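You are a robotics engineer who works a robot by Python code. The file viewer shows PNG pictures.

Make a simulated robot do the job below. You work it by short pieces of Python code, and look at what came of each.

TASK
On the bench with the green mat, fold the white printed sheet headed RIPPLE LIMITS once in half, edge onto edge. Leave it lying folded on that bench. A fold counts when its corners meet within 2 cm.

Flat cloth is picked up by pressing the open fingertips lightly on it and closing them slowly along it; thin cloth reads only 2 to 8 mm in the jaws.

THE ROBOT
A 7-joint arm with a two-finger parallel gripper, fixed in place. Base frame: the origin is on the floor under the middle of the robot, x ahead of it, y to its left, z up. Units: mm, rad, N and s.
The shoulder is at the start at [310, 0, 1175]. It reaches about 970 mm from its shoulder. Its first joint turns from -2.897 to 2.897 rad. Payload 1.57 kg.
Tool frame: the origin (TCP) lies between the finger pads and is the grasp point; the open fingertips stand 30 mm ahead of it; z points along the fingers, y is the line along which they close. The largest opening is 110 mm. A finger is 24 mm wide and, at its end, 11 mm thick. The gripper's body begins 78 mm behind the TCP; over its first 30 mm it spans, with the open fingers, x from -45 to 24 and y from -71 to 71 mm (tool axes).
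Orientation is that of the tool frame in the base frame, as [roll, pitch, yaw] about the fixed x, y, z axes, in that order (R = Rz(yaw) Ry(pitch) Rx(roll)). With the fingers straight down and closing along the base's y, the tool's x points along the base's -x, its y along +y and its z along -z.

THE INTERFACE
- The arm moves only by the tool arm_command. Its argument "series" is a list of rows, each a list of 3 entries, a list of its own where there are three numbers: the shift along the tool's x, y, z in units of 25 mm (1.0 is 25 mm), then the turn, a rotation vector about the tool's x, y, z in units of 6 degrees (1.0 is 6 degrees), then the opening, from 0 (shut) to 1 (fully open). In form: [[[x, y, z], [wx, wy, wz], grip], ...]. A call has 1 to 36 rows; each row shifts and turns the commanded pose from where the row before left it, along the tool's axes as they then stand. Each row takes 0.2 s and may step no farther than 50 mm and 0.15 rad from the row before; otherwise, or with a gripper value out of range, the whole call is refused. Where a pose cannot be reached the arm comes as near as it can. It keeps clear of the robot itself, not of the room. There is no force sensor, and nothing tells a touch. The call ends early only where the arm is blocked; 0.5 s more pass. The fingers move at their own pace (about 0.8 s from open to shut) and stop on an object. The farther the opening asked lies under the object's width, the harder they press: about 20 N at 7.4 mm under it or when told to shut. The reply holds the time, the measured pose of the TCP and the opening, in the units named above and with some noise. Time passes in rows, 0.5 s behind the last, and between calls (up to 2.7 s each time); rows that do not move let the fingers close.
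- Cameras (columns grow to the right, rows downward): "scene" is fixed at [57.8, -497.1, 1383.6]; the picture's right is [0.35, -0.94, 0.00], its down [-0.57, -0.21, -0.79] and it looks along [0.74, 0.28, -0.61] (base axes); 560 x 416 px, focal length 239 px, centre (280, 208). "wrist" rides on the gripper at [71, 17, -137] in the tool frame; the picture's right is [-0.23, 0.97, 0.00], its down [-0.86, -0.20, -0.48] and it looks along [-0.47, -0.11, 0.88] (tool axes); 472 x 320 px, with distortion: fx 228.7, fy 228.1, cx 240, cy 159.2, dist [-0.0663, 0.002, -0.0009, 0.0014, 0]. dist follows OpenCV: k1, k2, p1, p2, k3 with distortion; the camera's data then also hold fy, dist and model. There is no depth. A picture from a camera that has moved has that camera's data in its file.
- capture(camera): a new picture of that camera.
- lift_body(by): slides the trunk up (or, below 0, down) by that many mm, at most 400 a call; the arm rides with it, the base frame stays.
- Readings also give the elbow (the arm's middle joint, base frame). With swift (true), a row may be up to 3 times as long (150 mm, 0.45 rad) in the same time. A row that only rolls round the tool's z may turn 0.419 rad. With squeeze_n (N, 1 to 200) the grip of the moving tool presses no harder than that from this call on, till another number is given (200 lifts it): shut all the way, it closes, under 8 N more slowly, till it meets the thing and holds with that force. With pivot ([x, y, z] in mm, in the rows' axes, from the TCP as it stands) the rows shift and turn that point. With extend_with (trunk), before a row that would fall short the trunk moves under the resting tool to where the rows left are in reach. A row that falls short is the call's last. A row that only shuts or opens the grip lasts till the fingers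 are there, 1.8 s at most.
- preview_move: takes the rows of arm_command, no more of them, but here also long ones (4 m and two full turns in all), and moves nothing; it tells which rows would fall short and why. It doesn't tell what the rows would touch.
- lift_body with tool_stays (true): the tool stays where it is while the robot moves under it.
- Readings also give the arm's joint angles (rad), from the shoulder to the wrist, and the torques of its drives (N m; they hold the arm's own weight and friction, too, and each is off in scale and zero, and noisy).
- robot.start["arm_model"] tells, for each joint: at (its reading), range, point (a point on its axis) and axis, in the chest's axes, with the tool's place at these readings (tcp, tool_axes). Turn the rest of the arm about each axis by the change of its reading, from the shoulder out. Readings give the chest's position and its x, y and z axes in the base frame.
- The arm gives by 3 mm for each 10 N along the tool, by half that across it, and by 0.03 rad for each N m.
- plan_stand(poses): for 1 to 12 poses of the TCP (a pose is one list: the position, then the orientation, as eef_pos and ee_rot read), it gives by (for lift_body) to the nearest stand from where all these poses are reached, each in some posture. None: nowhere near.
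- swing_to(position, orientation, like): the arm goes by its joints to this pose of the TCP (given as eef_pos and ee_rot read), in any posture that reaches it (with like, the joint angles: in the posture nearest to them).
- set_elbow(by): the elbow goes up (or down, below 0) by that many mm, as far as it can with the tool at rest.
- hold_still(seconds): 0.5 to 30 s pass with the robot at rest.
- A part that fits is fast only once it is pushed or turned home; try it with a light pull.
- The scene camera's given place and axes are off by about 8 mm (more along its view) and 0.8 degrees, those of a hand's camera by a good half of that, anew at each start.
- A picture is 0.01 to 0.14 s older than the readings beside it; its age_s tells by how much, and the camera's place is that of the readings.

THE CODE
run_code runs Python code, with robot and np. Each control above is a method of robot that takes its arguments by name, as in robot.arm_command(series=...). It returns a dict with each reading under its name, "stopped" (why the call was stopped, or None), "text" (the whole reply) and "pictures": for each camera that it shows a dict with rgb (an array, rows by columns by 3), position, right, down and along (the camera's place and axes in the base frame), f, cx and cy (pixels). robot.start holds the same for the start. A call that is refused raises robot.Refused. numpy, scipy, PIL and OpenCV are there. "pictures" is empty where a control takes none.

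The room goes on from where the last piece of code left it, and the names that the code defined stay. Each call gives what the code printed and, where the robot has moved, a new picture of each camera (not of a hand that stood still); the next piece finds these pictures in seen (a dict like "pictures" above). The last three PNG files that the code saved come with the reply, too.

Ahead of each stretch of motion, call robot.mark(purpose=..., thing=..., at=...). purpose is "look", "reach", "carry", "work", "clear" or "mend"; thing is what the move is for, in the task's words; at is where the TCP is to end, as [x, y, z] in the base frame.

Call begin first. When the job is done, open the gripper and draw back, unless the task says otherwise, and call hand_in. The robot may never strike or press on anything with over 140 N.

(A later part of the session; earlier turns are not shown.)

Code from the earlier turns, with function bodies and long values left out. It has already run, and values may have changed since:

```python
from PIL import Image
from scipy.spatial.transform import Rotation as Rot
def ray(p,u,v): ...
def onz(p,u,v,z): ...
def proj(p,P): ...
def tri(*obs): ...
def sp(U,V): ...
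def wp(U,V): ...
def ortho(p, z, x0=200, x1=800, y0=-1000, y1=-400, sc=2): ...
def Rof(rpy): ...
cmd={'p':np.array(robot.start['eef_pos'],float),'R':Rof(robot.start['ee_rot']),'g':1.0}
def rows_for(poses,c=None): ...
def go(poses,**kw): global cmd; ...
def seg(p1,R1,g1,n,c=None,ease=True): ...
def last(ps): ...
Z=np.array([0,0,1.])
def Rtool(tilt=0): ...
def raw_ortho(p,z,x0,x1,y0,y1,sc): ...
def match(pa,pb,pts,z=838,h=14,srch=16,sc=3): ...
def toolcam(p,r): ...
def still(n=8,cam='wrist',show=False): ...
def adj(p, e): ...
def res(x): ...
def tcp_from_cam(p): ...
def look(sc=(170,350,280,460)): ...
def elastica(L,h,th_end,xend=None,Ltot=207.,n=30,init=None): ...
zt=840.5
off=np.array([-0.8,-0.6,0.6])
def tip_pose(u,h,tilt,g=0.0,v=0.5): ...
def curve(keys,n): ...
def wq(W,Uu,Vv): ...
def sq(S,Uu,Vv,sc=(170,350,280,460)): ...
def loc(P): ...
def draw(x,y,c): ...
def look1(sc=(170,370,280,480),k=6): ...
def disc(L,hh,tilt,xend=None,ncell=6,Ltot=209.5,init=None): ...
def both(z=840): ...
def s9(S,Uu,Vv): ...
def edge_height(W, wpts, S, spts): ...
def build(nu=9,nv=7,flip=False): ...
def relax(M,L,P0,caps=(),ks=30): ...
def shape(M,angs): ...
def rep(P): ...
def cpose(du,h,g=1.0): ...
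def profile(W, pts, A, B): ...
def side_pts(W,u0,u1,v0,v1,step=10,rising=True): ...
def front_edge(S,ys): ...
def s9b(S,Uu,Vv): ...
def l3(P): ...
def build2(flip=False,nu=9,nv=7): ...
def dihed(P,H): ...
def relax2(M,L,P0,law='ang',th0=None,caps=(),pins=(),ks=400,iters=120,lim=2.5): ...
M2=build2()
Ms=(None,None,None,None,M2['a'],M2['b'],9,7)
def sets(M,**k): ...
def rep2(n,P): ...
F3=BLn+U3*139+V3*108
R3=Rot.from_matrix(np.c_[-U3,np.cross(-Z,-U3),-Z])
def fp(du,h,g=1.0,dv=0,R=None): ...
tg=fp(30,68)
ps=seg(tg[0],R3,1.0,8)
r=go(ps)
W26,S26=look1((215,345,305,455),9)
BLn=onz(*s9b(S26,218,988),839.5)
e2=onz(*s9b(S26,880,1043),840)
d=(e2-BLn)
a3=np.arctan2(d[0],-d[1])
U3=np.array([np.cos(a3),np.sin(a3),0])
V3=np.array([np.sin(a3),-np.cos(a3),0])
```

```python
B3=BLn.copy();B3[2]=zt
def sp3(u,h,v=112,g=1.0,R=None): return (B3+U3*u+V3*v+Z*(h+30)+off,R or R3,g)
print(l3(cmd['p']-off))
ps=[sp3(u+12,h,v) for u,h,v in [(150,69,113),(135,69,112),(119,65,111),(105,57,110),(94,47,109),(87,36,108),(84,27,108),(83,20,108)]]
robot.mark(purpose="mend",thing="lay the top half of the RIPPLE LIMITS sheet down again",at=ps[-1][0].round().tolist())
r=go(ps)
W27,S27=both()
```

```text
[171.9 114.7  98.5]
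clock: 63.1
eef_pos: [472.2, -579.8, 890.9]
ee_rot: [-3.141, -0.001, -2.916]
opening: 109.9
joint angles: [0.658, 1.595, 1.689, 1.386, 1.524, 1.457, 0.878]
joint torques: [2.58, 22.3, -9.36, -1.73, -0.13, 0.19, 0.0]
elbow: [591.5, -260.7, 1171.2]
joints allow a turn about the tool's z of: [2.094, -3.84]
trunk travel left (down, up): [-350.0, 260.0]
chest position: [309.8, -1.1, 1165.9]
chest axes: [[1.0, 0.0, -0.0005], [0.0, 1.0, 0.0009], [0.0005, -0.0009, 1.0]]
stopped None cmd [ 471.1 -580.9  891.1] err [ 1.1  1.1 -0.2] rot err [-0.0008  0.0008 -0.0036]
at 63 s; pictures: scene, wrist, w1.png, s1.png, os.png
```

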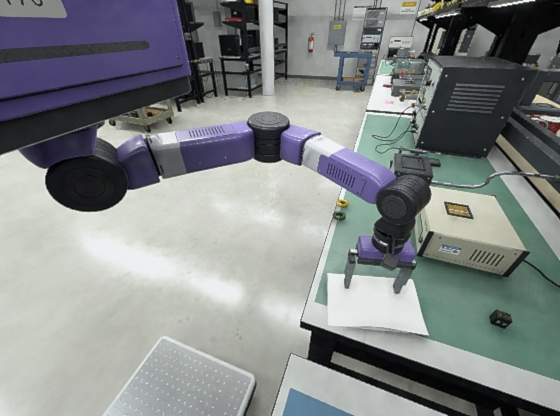

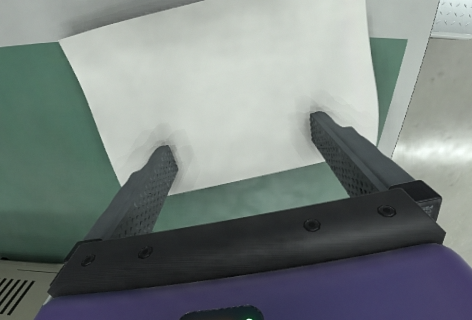

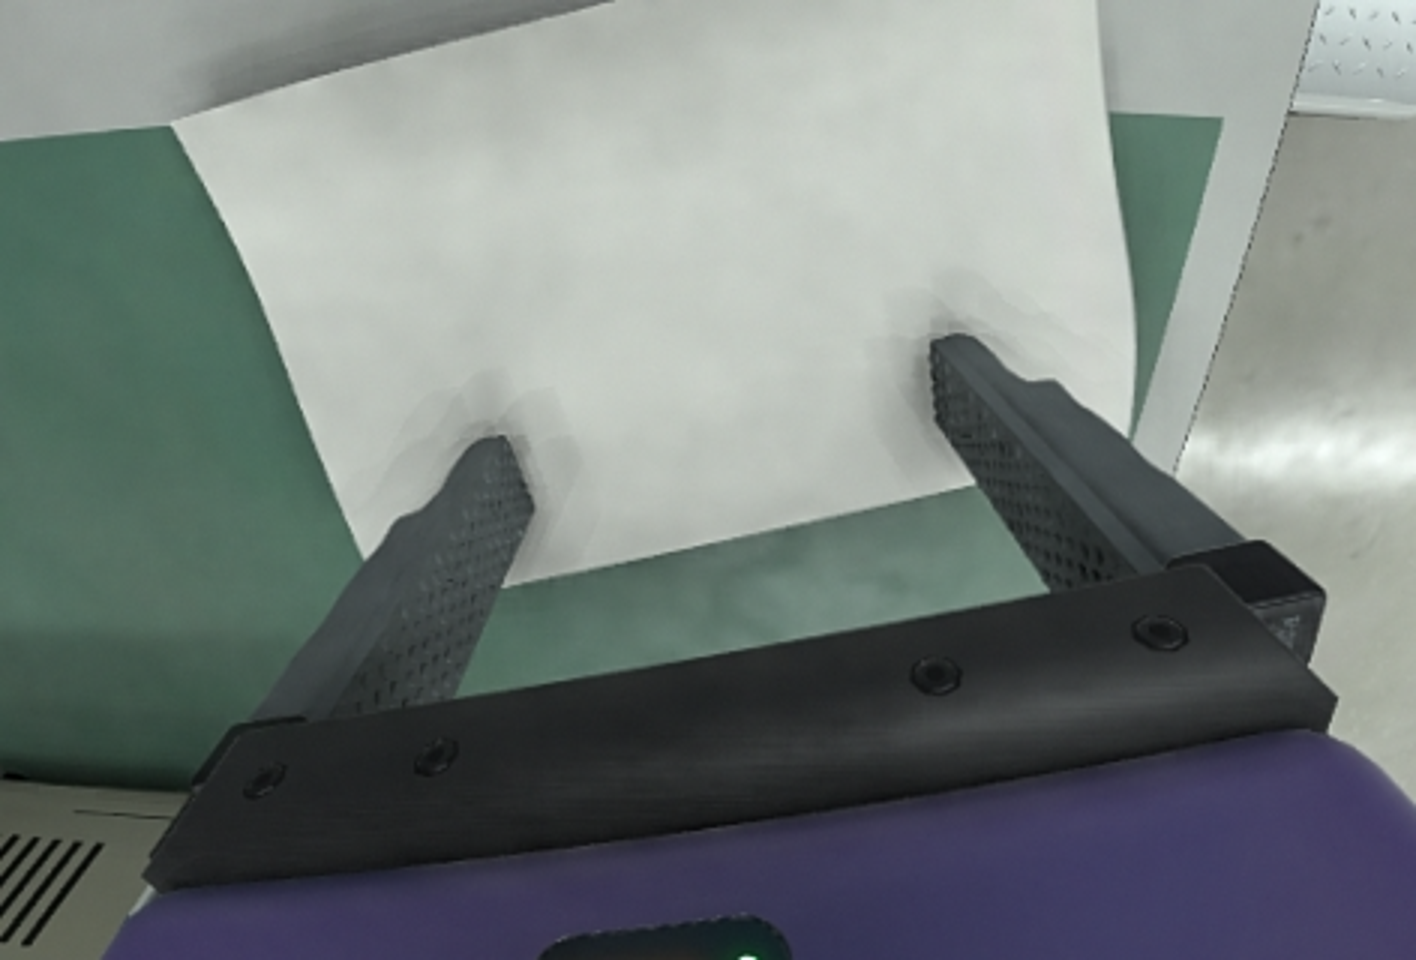

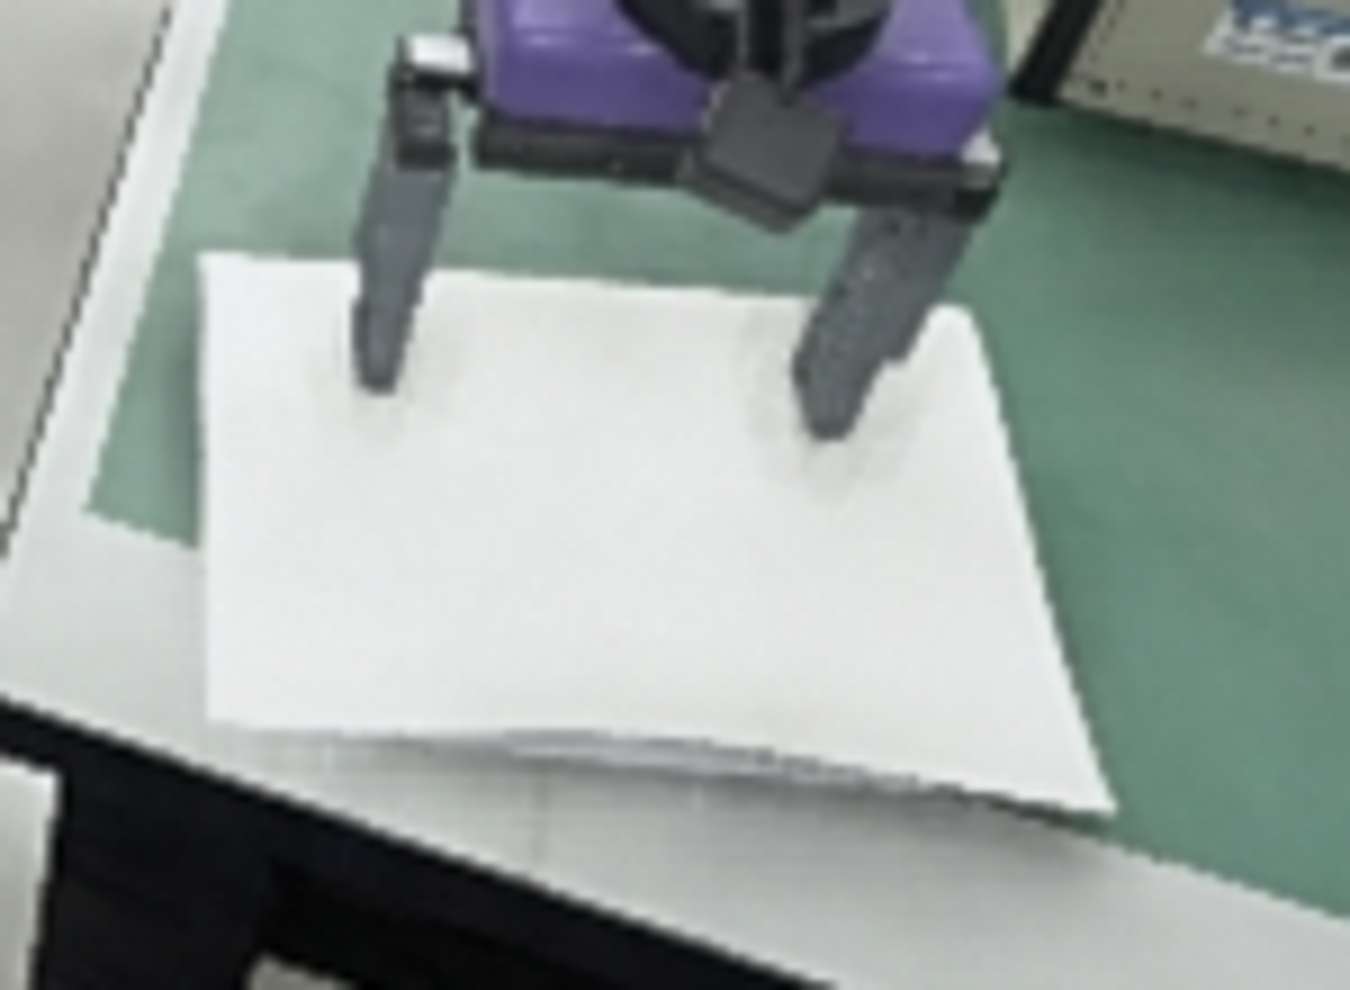

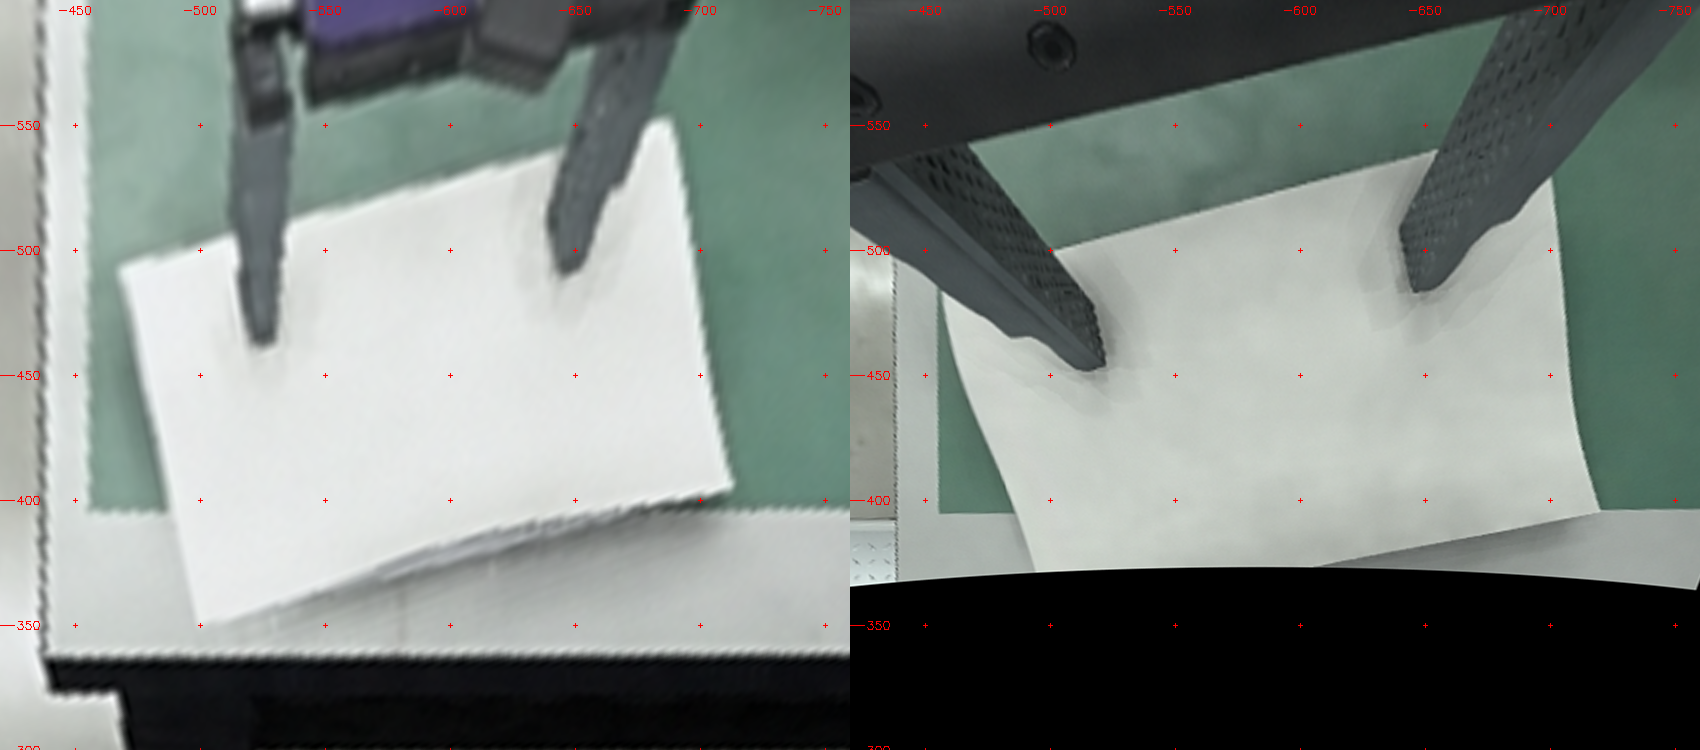

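```python
W27,S27=both()
A=tri(wq(W27,170,122),s9(S27,1118,812));print('front right',A,l3(A[0]))
print('left corner',onz(*s9(S27,208,720),841),'fold left',l3(onz(*s9(S27,199,254),858)),'fold right',l3(onz(*s9(S27,967,308),860)))
print('right');profile(W27,side_pts(W27,40,128,46,182,12),A[0],A[0]+U3*137)
ps=[sp3(95+du,h,108) for du,h in [(0,22),(0,24.5),(0,27),(0,29.5),(0,32),(0,34.5),(0,37),(0,39.5),(0,42)]]
robot.mark(purpose="clear",thing="let go of the RIPPLE LIMITS sheet",at=ps[-1][0].round().tolist())
r=go(ps)
W28,S28=both()
```

```text
front right (array([ 395.40297234, -707.77396395,  855.77210617]), [0.4, 0.4]) [-12.6 210.5  15.8]
left corner [ 349.3845994  -499.19749738  841.        ] fold left [130.8   1.6  18. ] fold right [128.8 221.4  20. ]
right
(182.9, 139) from front 4.1 z 15.0
(201.4, 175) from front 12.5 z 15.1
(219.4, 211) from front 21.2 z 15.4
(237.4, 247) from front 30.0 z 15.9
(252.9, 283) from front 39.0 z 17.3
(267.3, 319) from front 48.0 z 19.3
(280.9, 355) from front 57.1 z 21.6
(293.7, 391) from front 66.1 z 24.3
(307.7, 427) from front 75.5 z 26.7
(322.2, 463) from front 85.2 z 29.1
(336.6, 499) from front 95.0 z 31.6
(351.8, 535) from front 105.2 z 33.9
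clock: 65.3
eef_pos: [470.6, -579.4, 912.8]
ee_rot: [-3.141, -0.001, -2.916]
opening: 109.9
joint angles: [0.651, 1.625, 1.667, 1.396, 1.499, 1.484, 0.874]
joint torques: [2.46, 21.54, -9.56, -1.93, -0.16, 0.23, 0.02]
elbow: [589.7, -258.1, 1182.9]
joints allow a turn about the tool's z of: [2.094, -3.84]
trunk travel left (down, up): [-342.0, 268.0]
chest position: [309.8, -1.1, 1165.9]
chest axes: [[1.0, 0.0, -0.0005], [0.0, 1.0, 0.0008], [0.0005, -0.0008, 1.0]]
stopped None cmd [ 471.1 -580.9  913.1] err [-0.5  1.5 -0.3] rot err [-0.0008  0.0008 -0.0036]
at 66 s; pictures: scene, wrist, w1.png, s1.png, os.png
```

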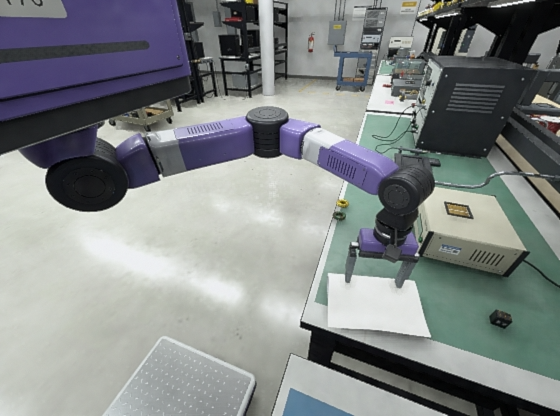

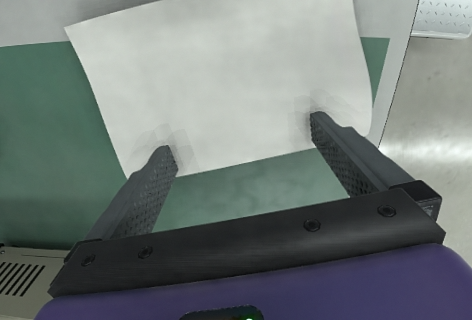

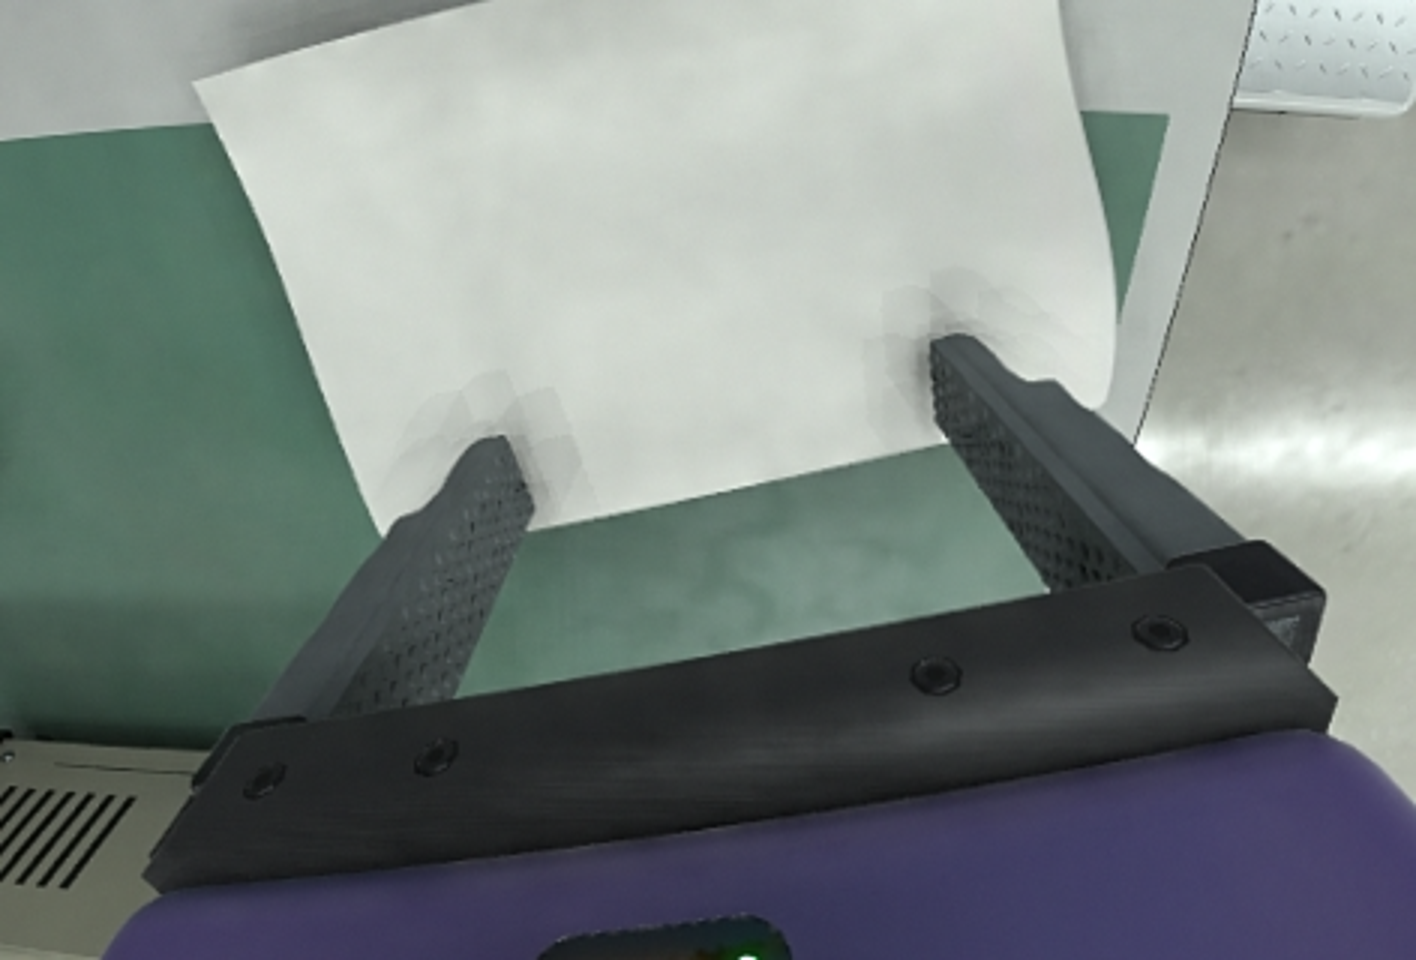

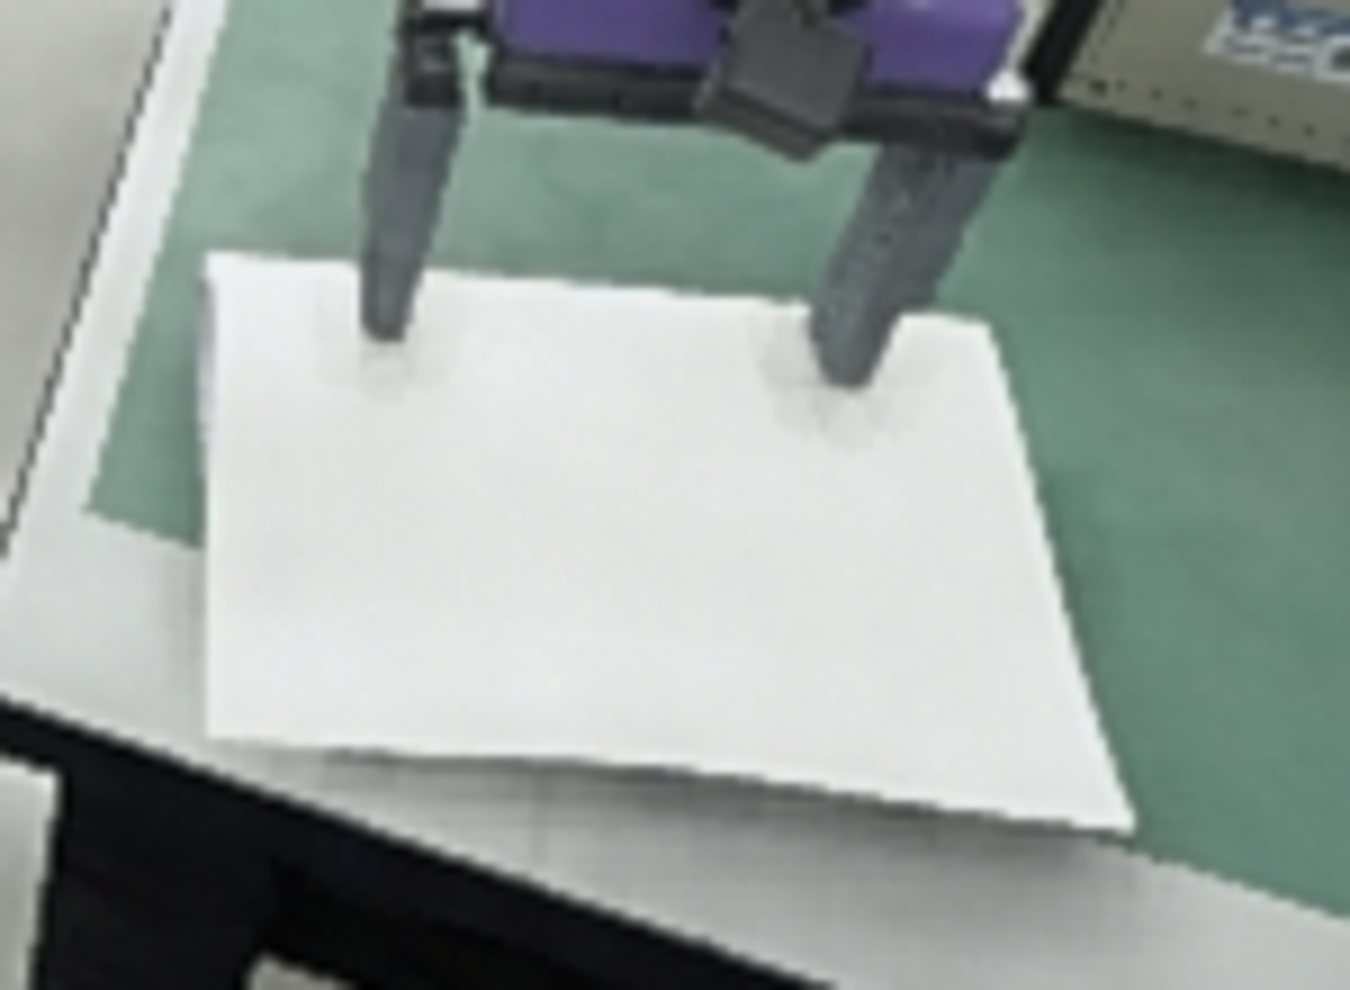

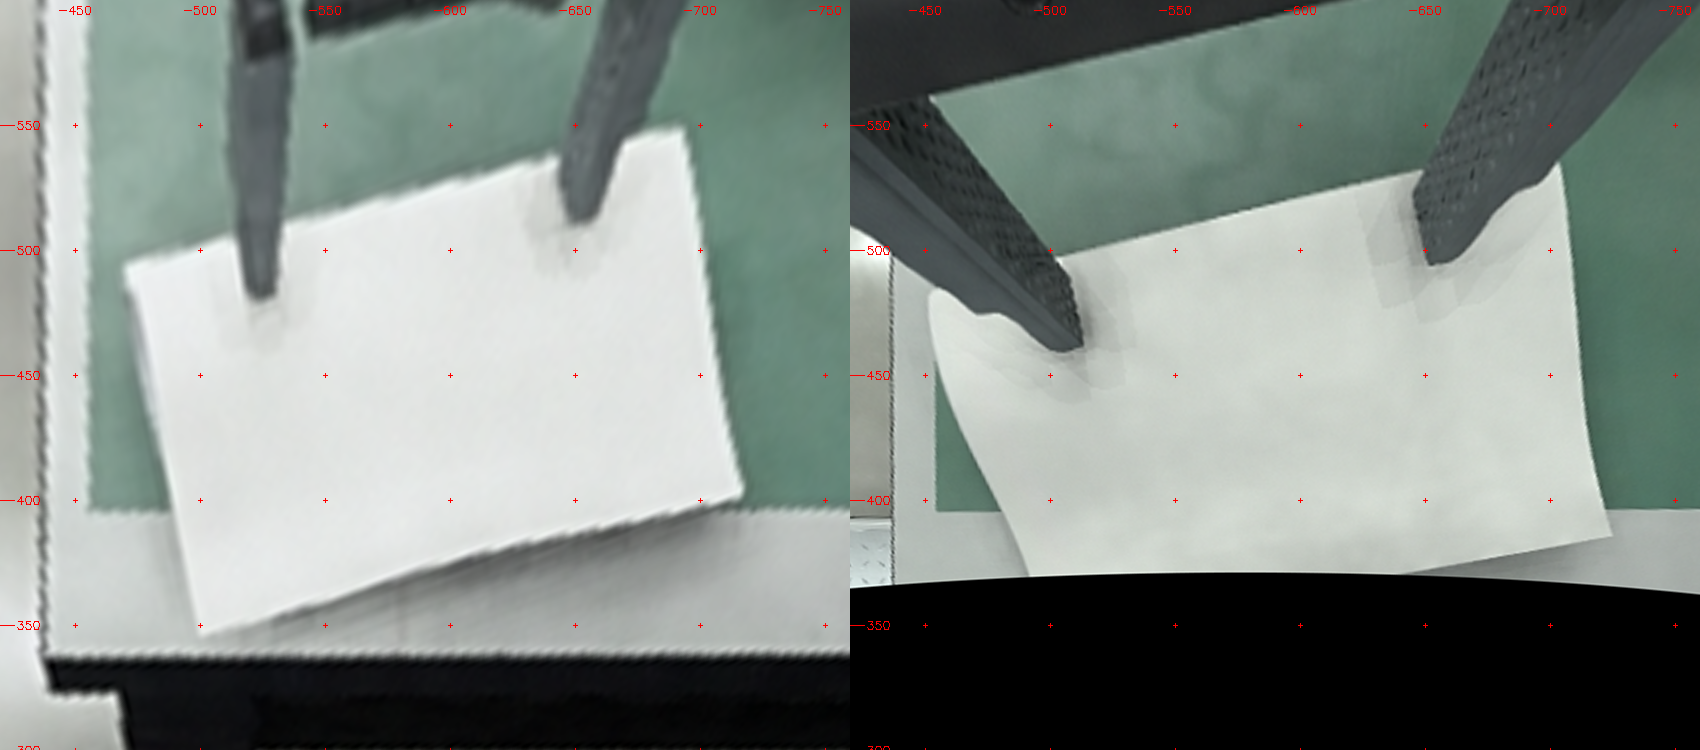

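```python
W28,S28=both()
A=tri(wq(W28,192,82),s9(S28,1135,831));print('front right',A,l3(A[0]))
TLp=onz(*s9(S28,208,738),841);print('left corner',TLp,l3(TLp))
FL=tri(wq(W28,1103,407),s9(S28,205,253));print('fold left',FL,l3(FL[0]))
print('fold');edge_height(W28,[(385,565),(530,532),(945,442),(1103,407)],S28,[(300,259),(500,275),(600,284),(700,293),(780,301),(930,316)])
for z in (860,870,875,880):print(z,onz(*s9(S28,988,322),z))
print('right');profile(W28,side_pts(W28,45,135,32,178,12),A[0],onz(*s9(S28,988,322),874))
print('left');profile(W28,side_pts(W28,345,378,2,130,12,False),TLp,FL[0])
```

```text
front right (array([ 387.0528481 , -707.98133086,  863.45821199]), [0.4, 0.4]) [-20.7 208.5  23.5]
left corner [ 344.83825622 -500.12446238  841.        ] [-6.1 -3.1  1. ]
fold left (array([ 471.20484117, -470.02535682,  868.92114524]), [0.8, 0.8]) [123.7   1.5  28.9]
fold
(300, 259) [ 481.  -496.8  865. ] 0.05
(500, 275) [ 493. -552.  868.] 0.04
(600, 284) [ 499.7 -579.4  868. ] 0.03
(700, 293) [ 506.4 -606.5  868. ] 0.03
(780, 301) [ 512.8 -628.4  866.5] 0.03
(930, 316) [ 525.3 -669.5  863. ] 0.03
860 [ 531.54690119 -686.05044251  860.        ]
870 [ 522.50851598 -682.43690929  870.        ]
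875 [ 517.98932337 -680.63014269  875.        ]
880 [ 513.47013076 -678.82337608  880.        ]
right
(198.0, 97) from front 3.6 z 24.3
(215.5, 133) from front 12.2 z 23.7
(233.8, 169) from front 21.1 z 22.8
(250.4, 205) from front 30.3 z 22.6
(265.6, 241) from front 39.6 z 23.1
(279.6, 277) from front 49.2 z 24.2
(293.2, 313) from front 59.0 z 25.6
(305.6, 349) from front 68.8 z 27.6
(318.5, 385) from front 79.0 z 29.5
(332.2, 421) from front 89.5 z 31.2
(346.2, 457) from front 100.4 z 33.0
(360.5, 493) from front 111.7 z 34.7
(377.0, 529) from front 124.0 z 35.6
left
(1058.2, 7) from front 27.7 z 5.5
(1063.5, 43) from front 36.2 z 7.8
(1070.1, 79) from front 44.8 z 10.9
(1079.6, 115) from front 53.4 z 15.8
(1088.6, 151) from front 61.9 z 20.4
(1097.7, 187) from front 70.3 z 25.1
(1105.8, 223) from front 78.7 z 29.3
(1112.2, 259) from front 87.2 z 32.8
(1115.7, 295) from front 96.0 z 34.9
(1114.7, 331) from front 105.8 z 34.9
(1113.0, 367) from front 116.2 z 34.6
at 66 s; pictures: w1.png, s1.png, os.png
```

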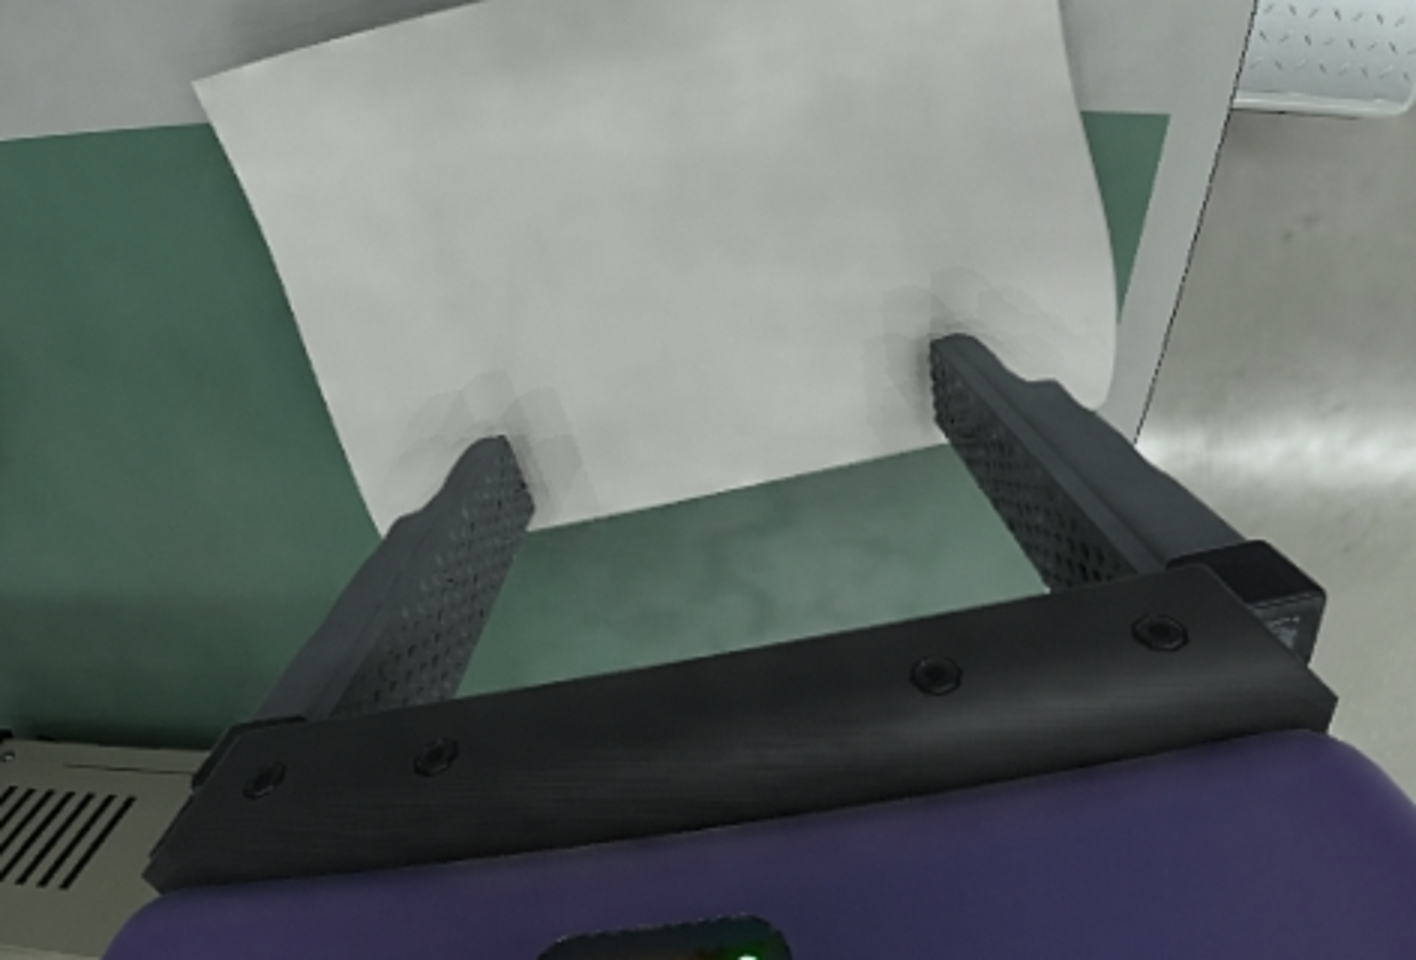

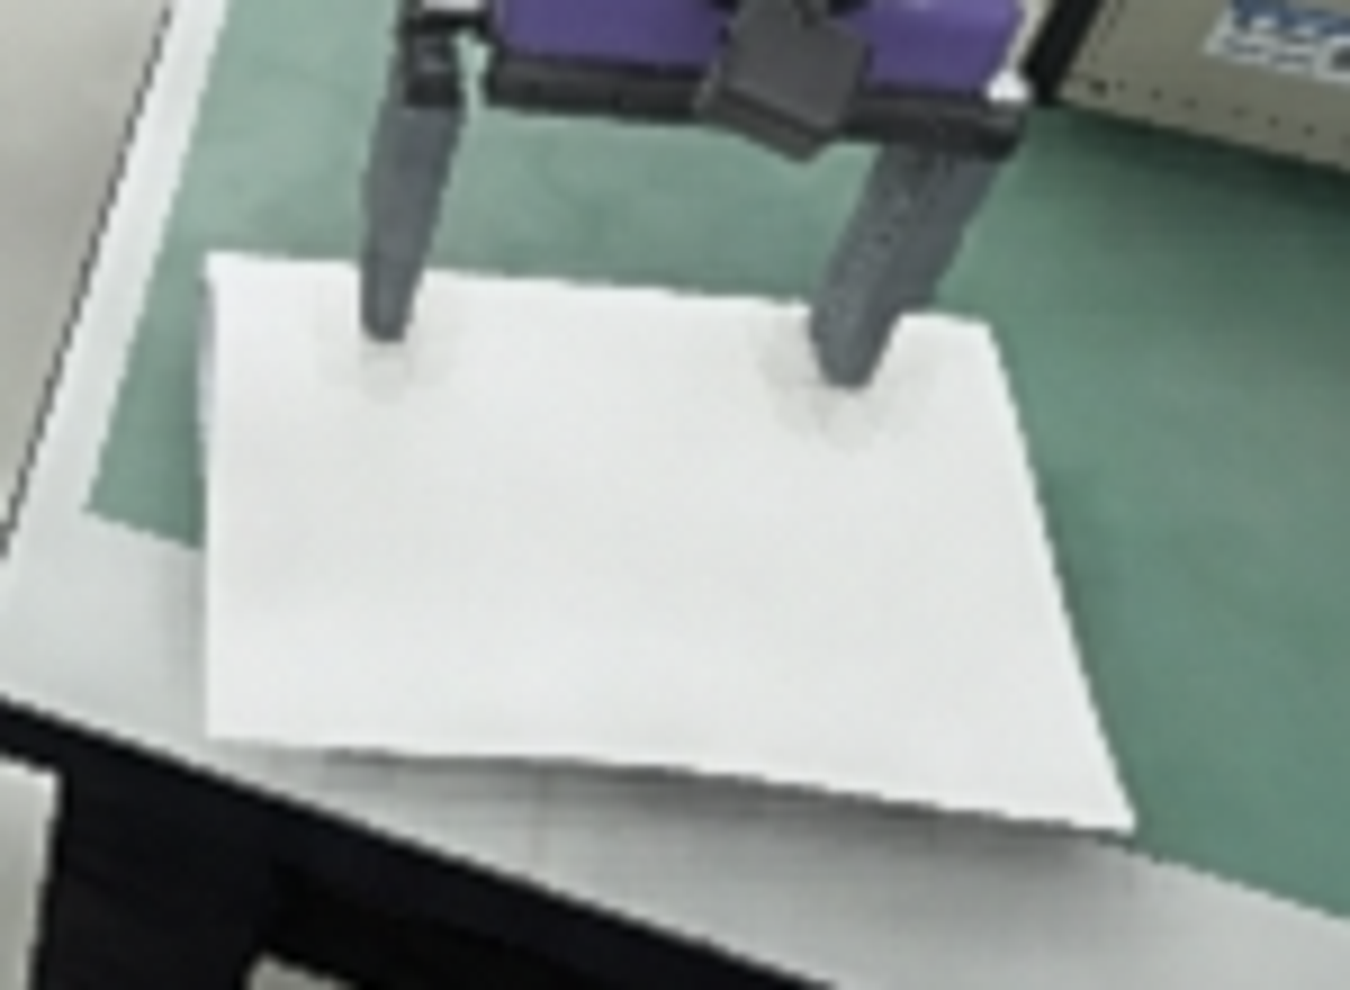

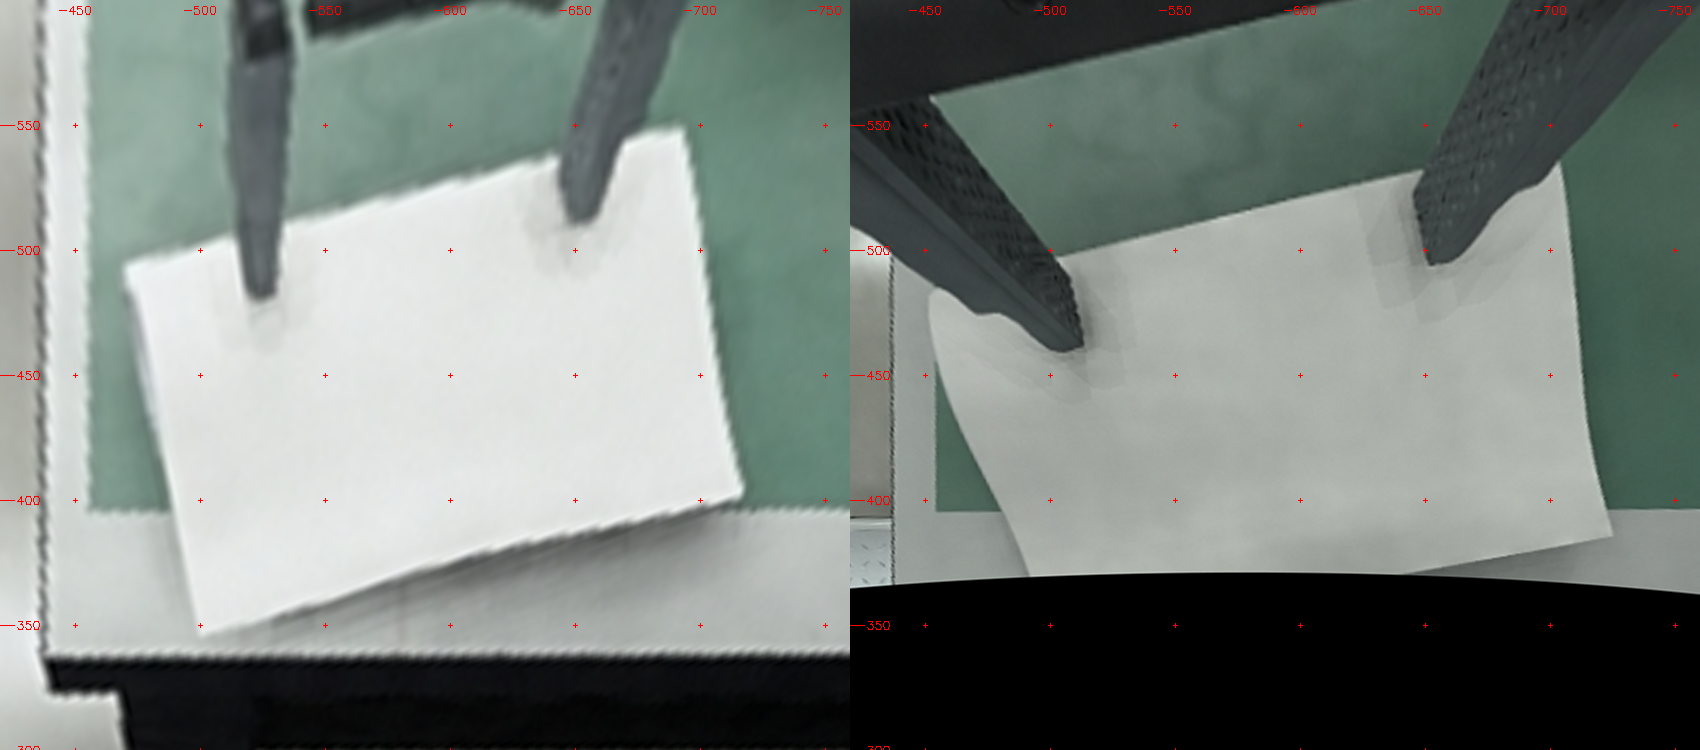

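```python
r=robot.hold_still(seconds=15.0);print(r['clock'])
W29,S29=both()
Image.fromarray(np.dstack([W28['rgb'][...,1],W29['rgb'][...,1],W29['rgb'][...,1]])).resize((472*3,320*3),Image.BICUBIC).save('w1.png')
print('right');profile(W29,side_pts(W29,45,135,32,178,24),A[0],onz(*s9(S28,988,322),874))
print('left');profile(W29,side_pts(W29,345,378,2,130,24,False),TLp,FL[0])
```

```text
80.5
right
(203.8, 97) from front 3.6 z 21.9
(239.1, 169) from front 21.2 z 20.4
(269.9, 241) from front 39.9 z 21.1
(295.9, 313) from front 59.3 z 24.2
(321.0, 385) from front 79.3 z 28.2
(348.1, 457) from front 100.8 z 31.9
(377.9, 529) from front 124.3 z 34.9
left
(1057.2, 7) from front 27.5 z 4.9
(1068.5, 79) from front 44.7 z 9.9
(1087.5, 151) from front 61.8 z 19.7
(1104.9, 223) from front 78.6 z 28.7
(1115.2, 295) from front 96.0 z 34.6
(1113.0, 367) from front 116.1 z 34.5
at 80 s; pictures: scene, wrist, s1.png, os.png, w1.png
```

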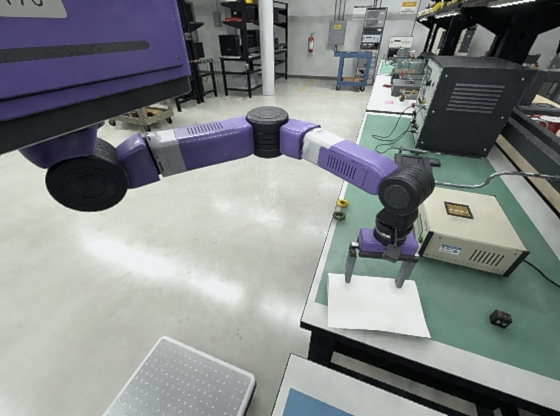

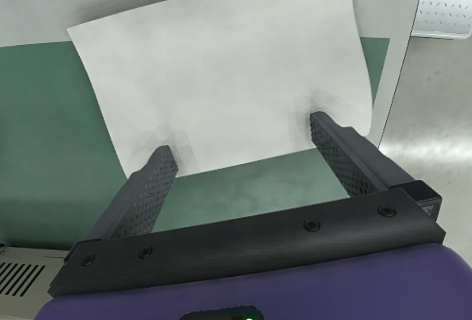

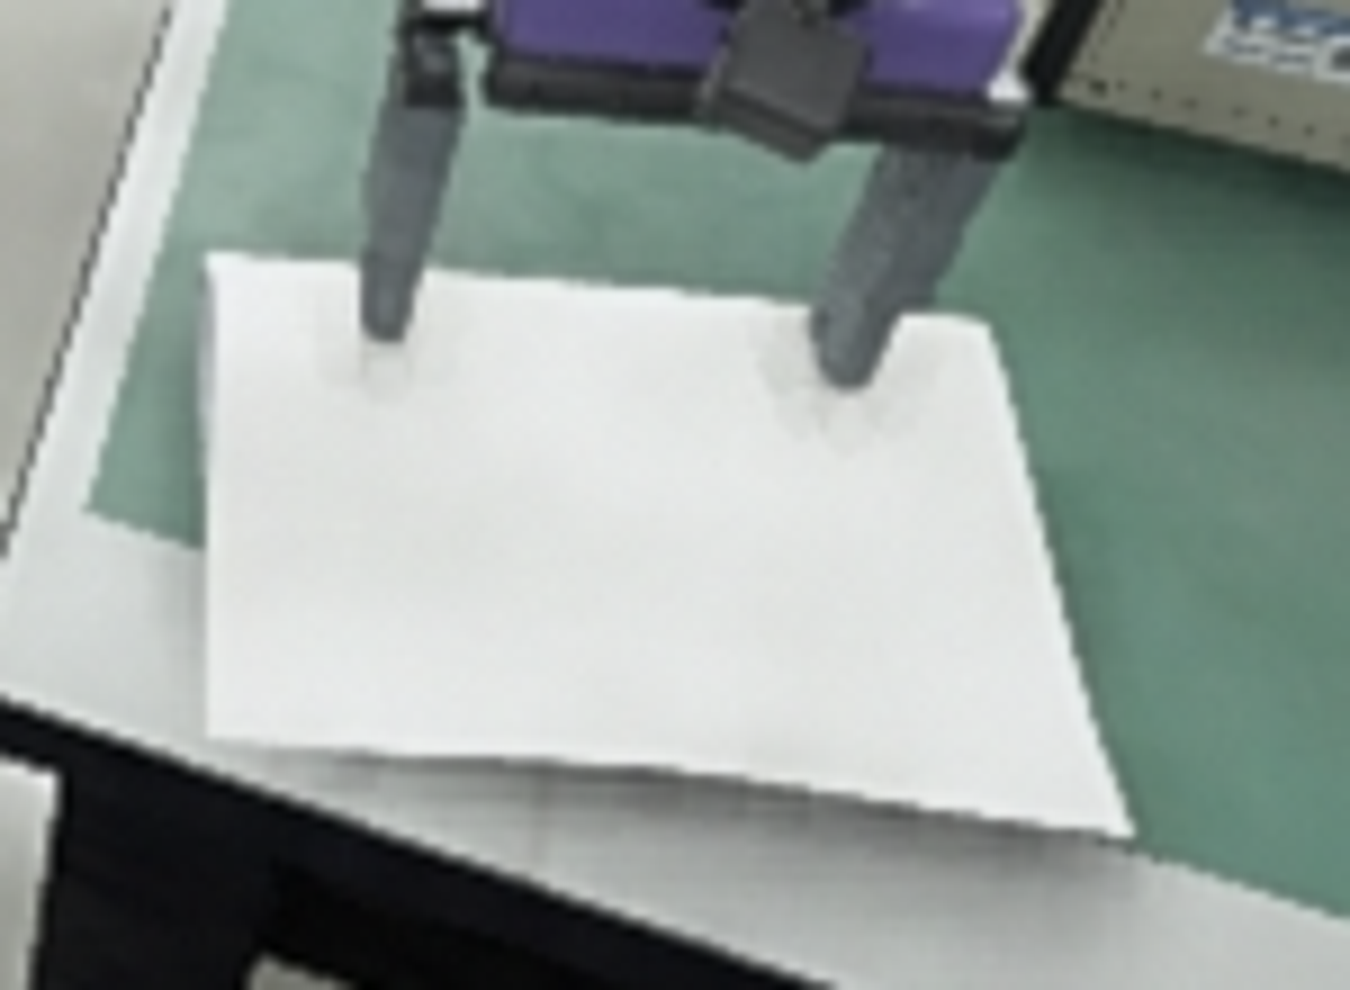

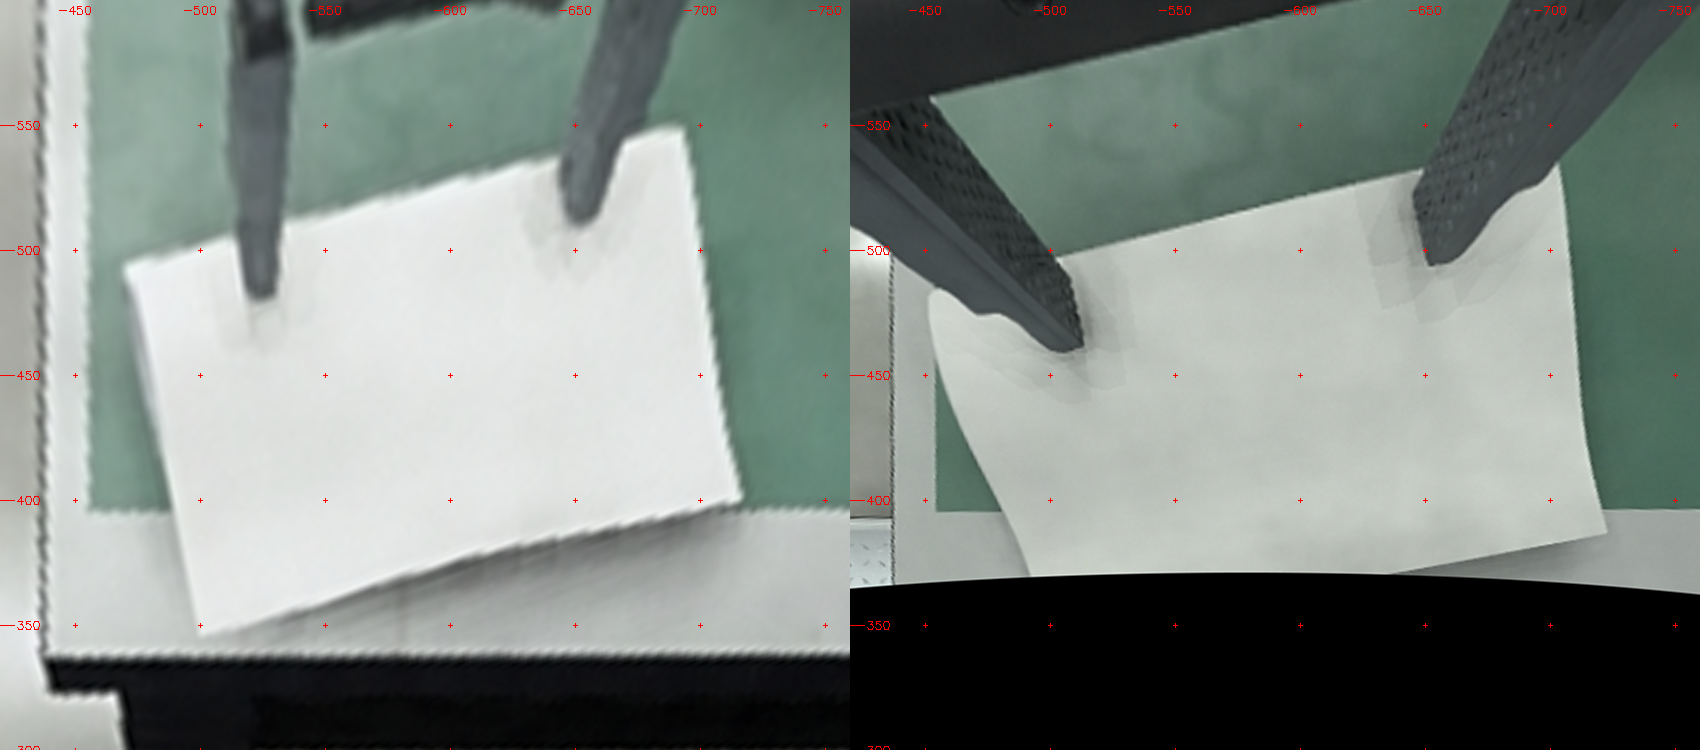

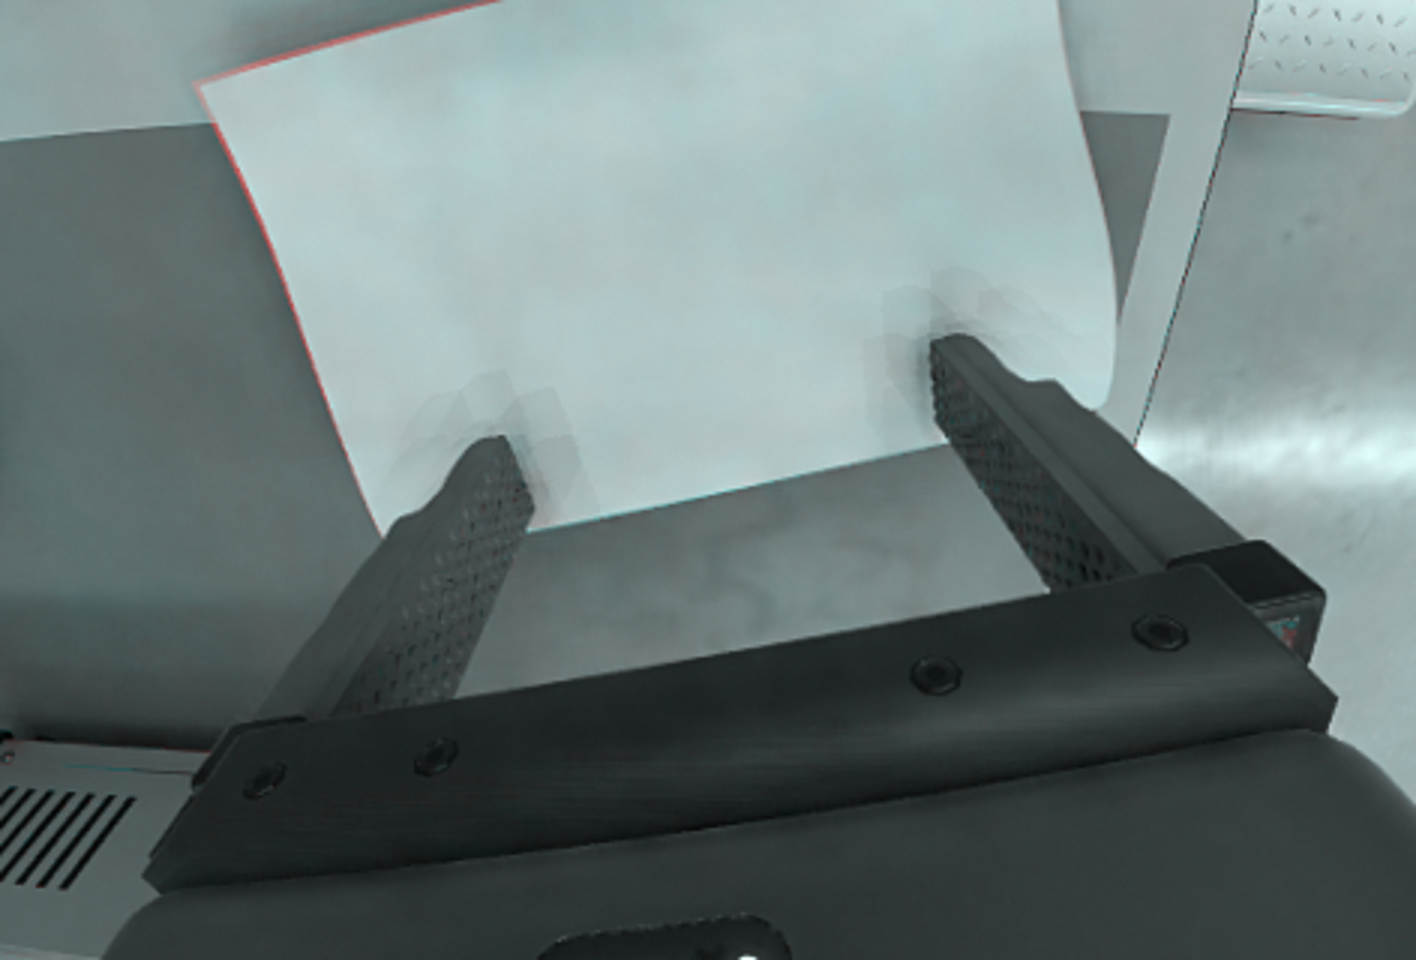

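```python
def Rt3(tilt=0):
    t=np.radians(tilt);z=-Z*np.cos(t)+U3*np.sin(t);return Rot.from_matrix(np.c_[V3,np.cross(z,V3),z])
def tp3(u,h,v=150,tilt=0,g=1.0):
    R=Rt3(tilt);return (B3+U3*u+V3*v+Z*h-R.apply([0,0,30])+off,R,g)
tg=tp3(56,42)
ps=seg(tg[0],tg[1],1.0,12,ease=False)
pv=robot.preview_move(series=rows_for(ps+[tp3(73,0)])[0]);print(pv['text'])
if 'every row is in reach' in pv['text']:
    robot.mark(purpose="work",thing="press the fold and the top edge of the RIPPLE LIMITS sheet down",at=tp3(73,1)[0].round().tolist())
    r=go(ps)
    W30,S30=both()
```

```text
every row is in reach
clock: 83.3
eef_pos: [444.1, -632.4, 913.2]
ee_rot: [3.139, -0.004, -1.3]
opening: 109.9
joint angles: [0.82, 1.639, 1.71, 1.162, 1.454, 1.464, -0.675]
joint torques: [2.36, 23.81, -8.59, -2.17, 0.02, 0.09, 0.12]
elbow: [540.8, -302.8, 1185.5]
joints allow a turn about the tool's z of: [3.665, -2.269]
trunk travel left (down, up): [-342.0, 268.0]
chest position: [309.8, -1.2, 1165.9]
chest axes: [[1.0, 0.0001, -0.0005], [-0.0001, 1.0, 0.001], [0.0005, -0.001, 1.0]]
stopped None cmd [ 444.7 -631.8  913.1] err [-0.6 -0.6  0.1] rot err [-0.0045  0.0014  0.0016]
at 83 s; pictures: scene, wrist, w1.png, s1.png, os.png
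```

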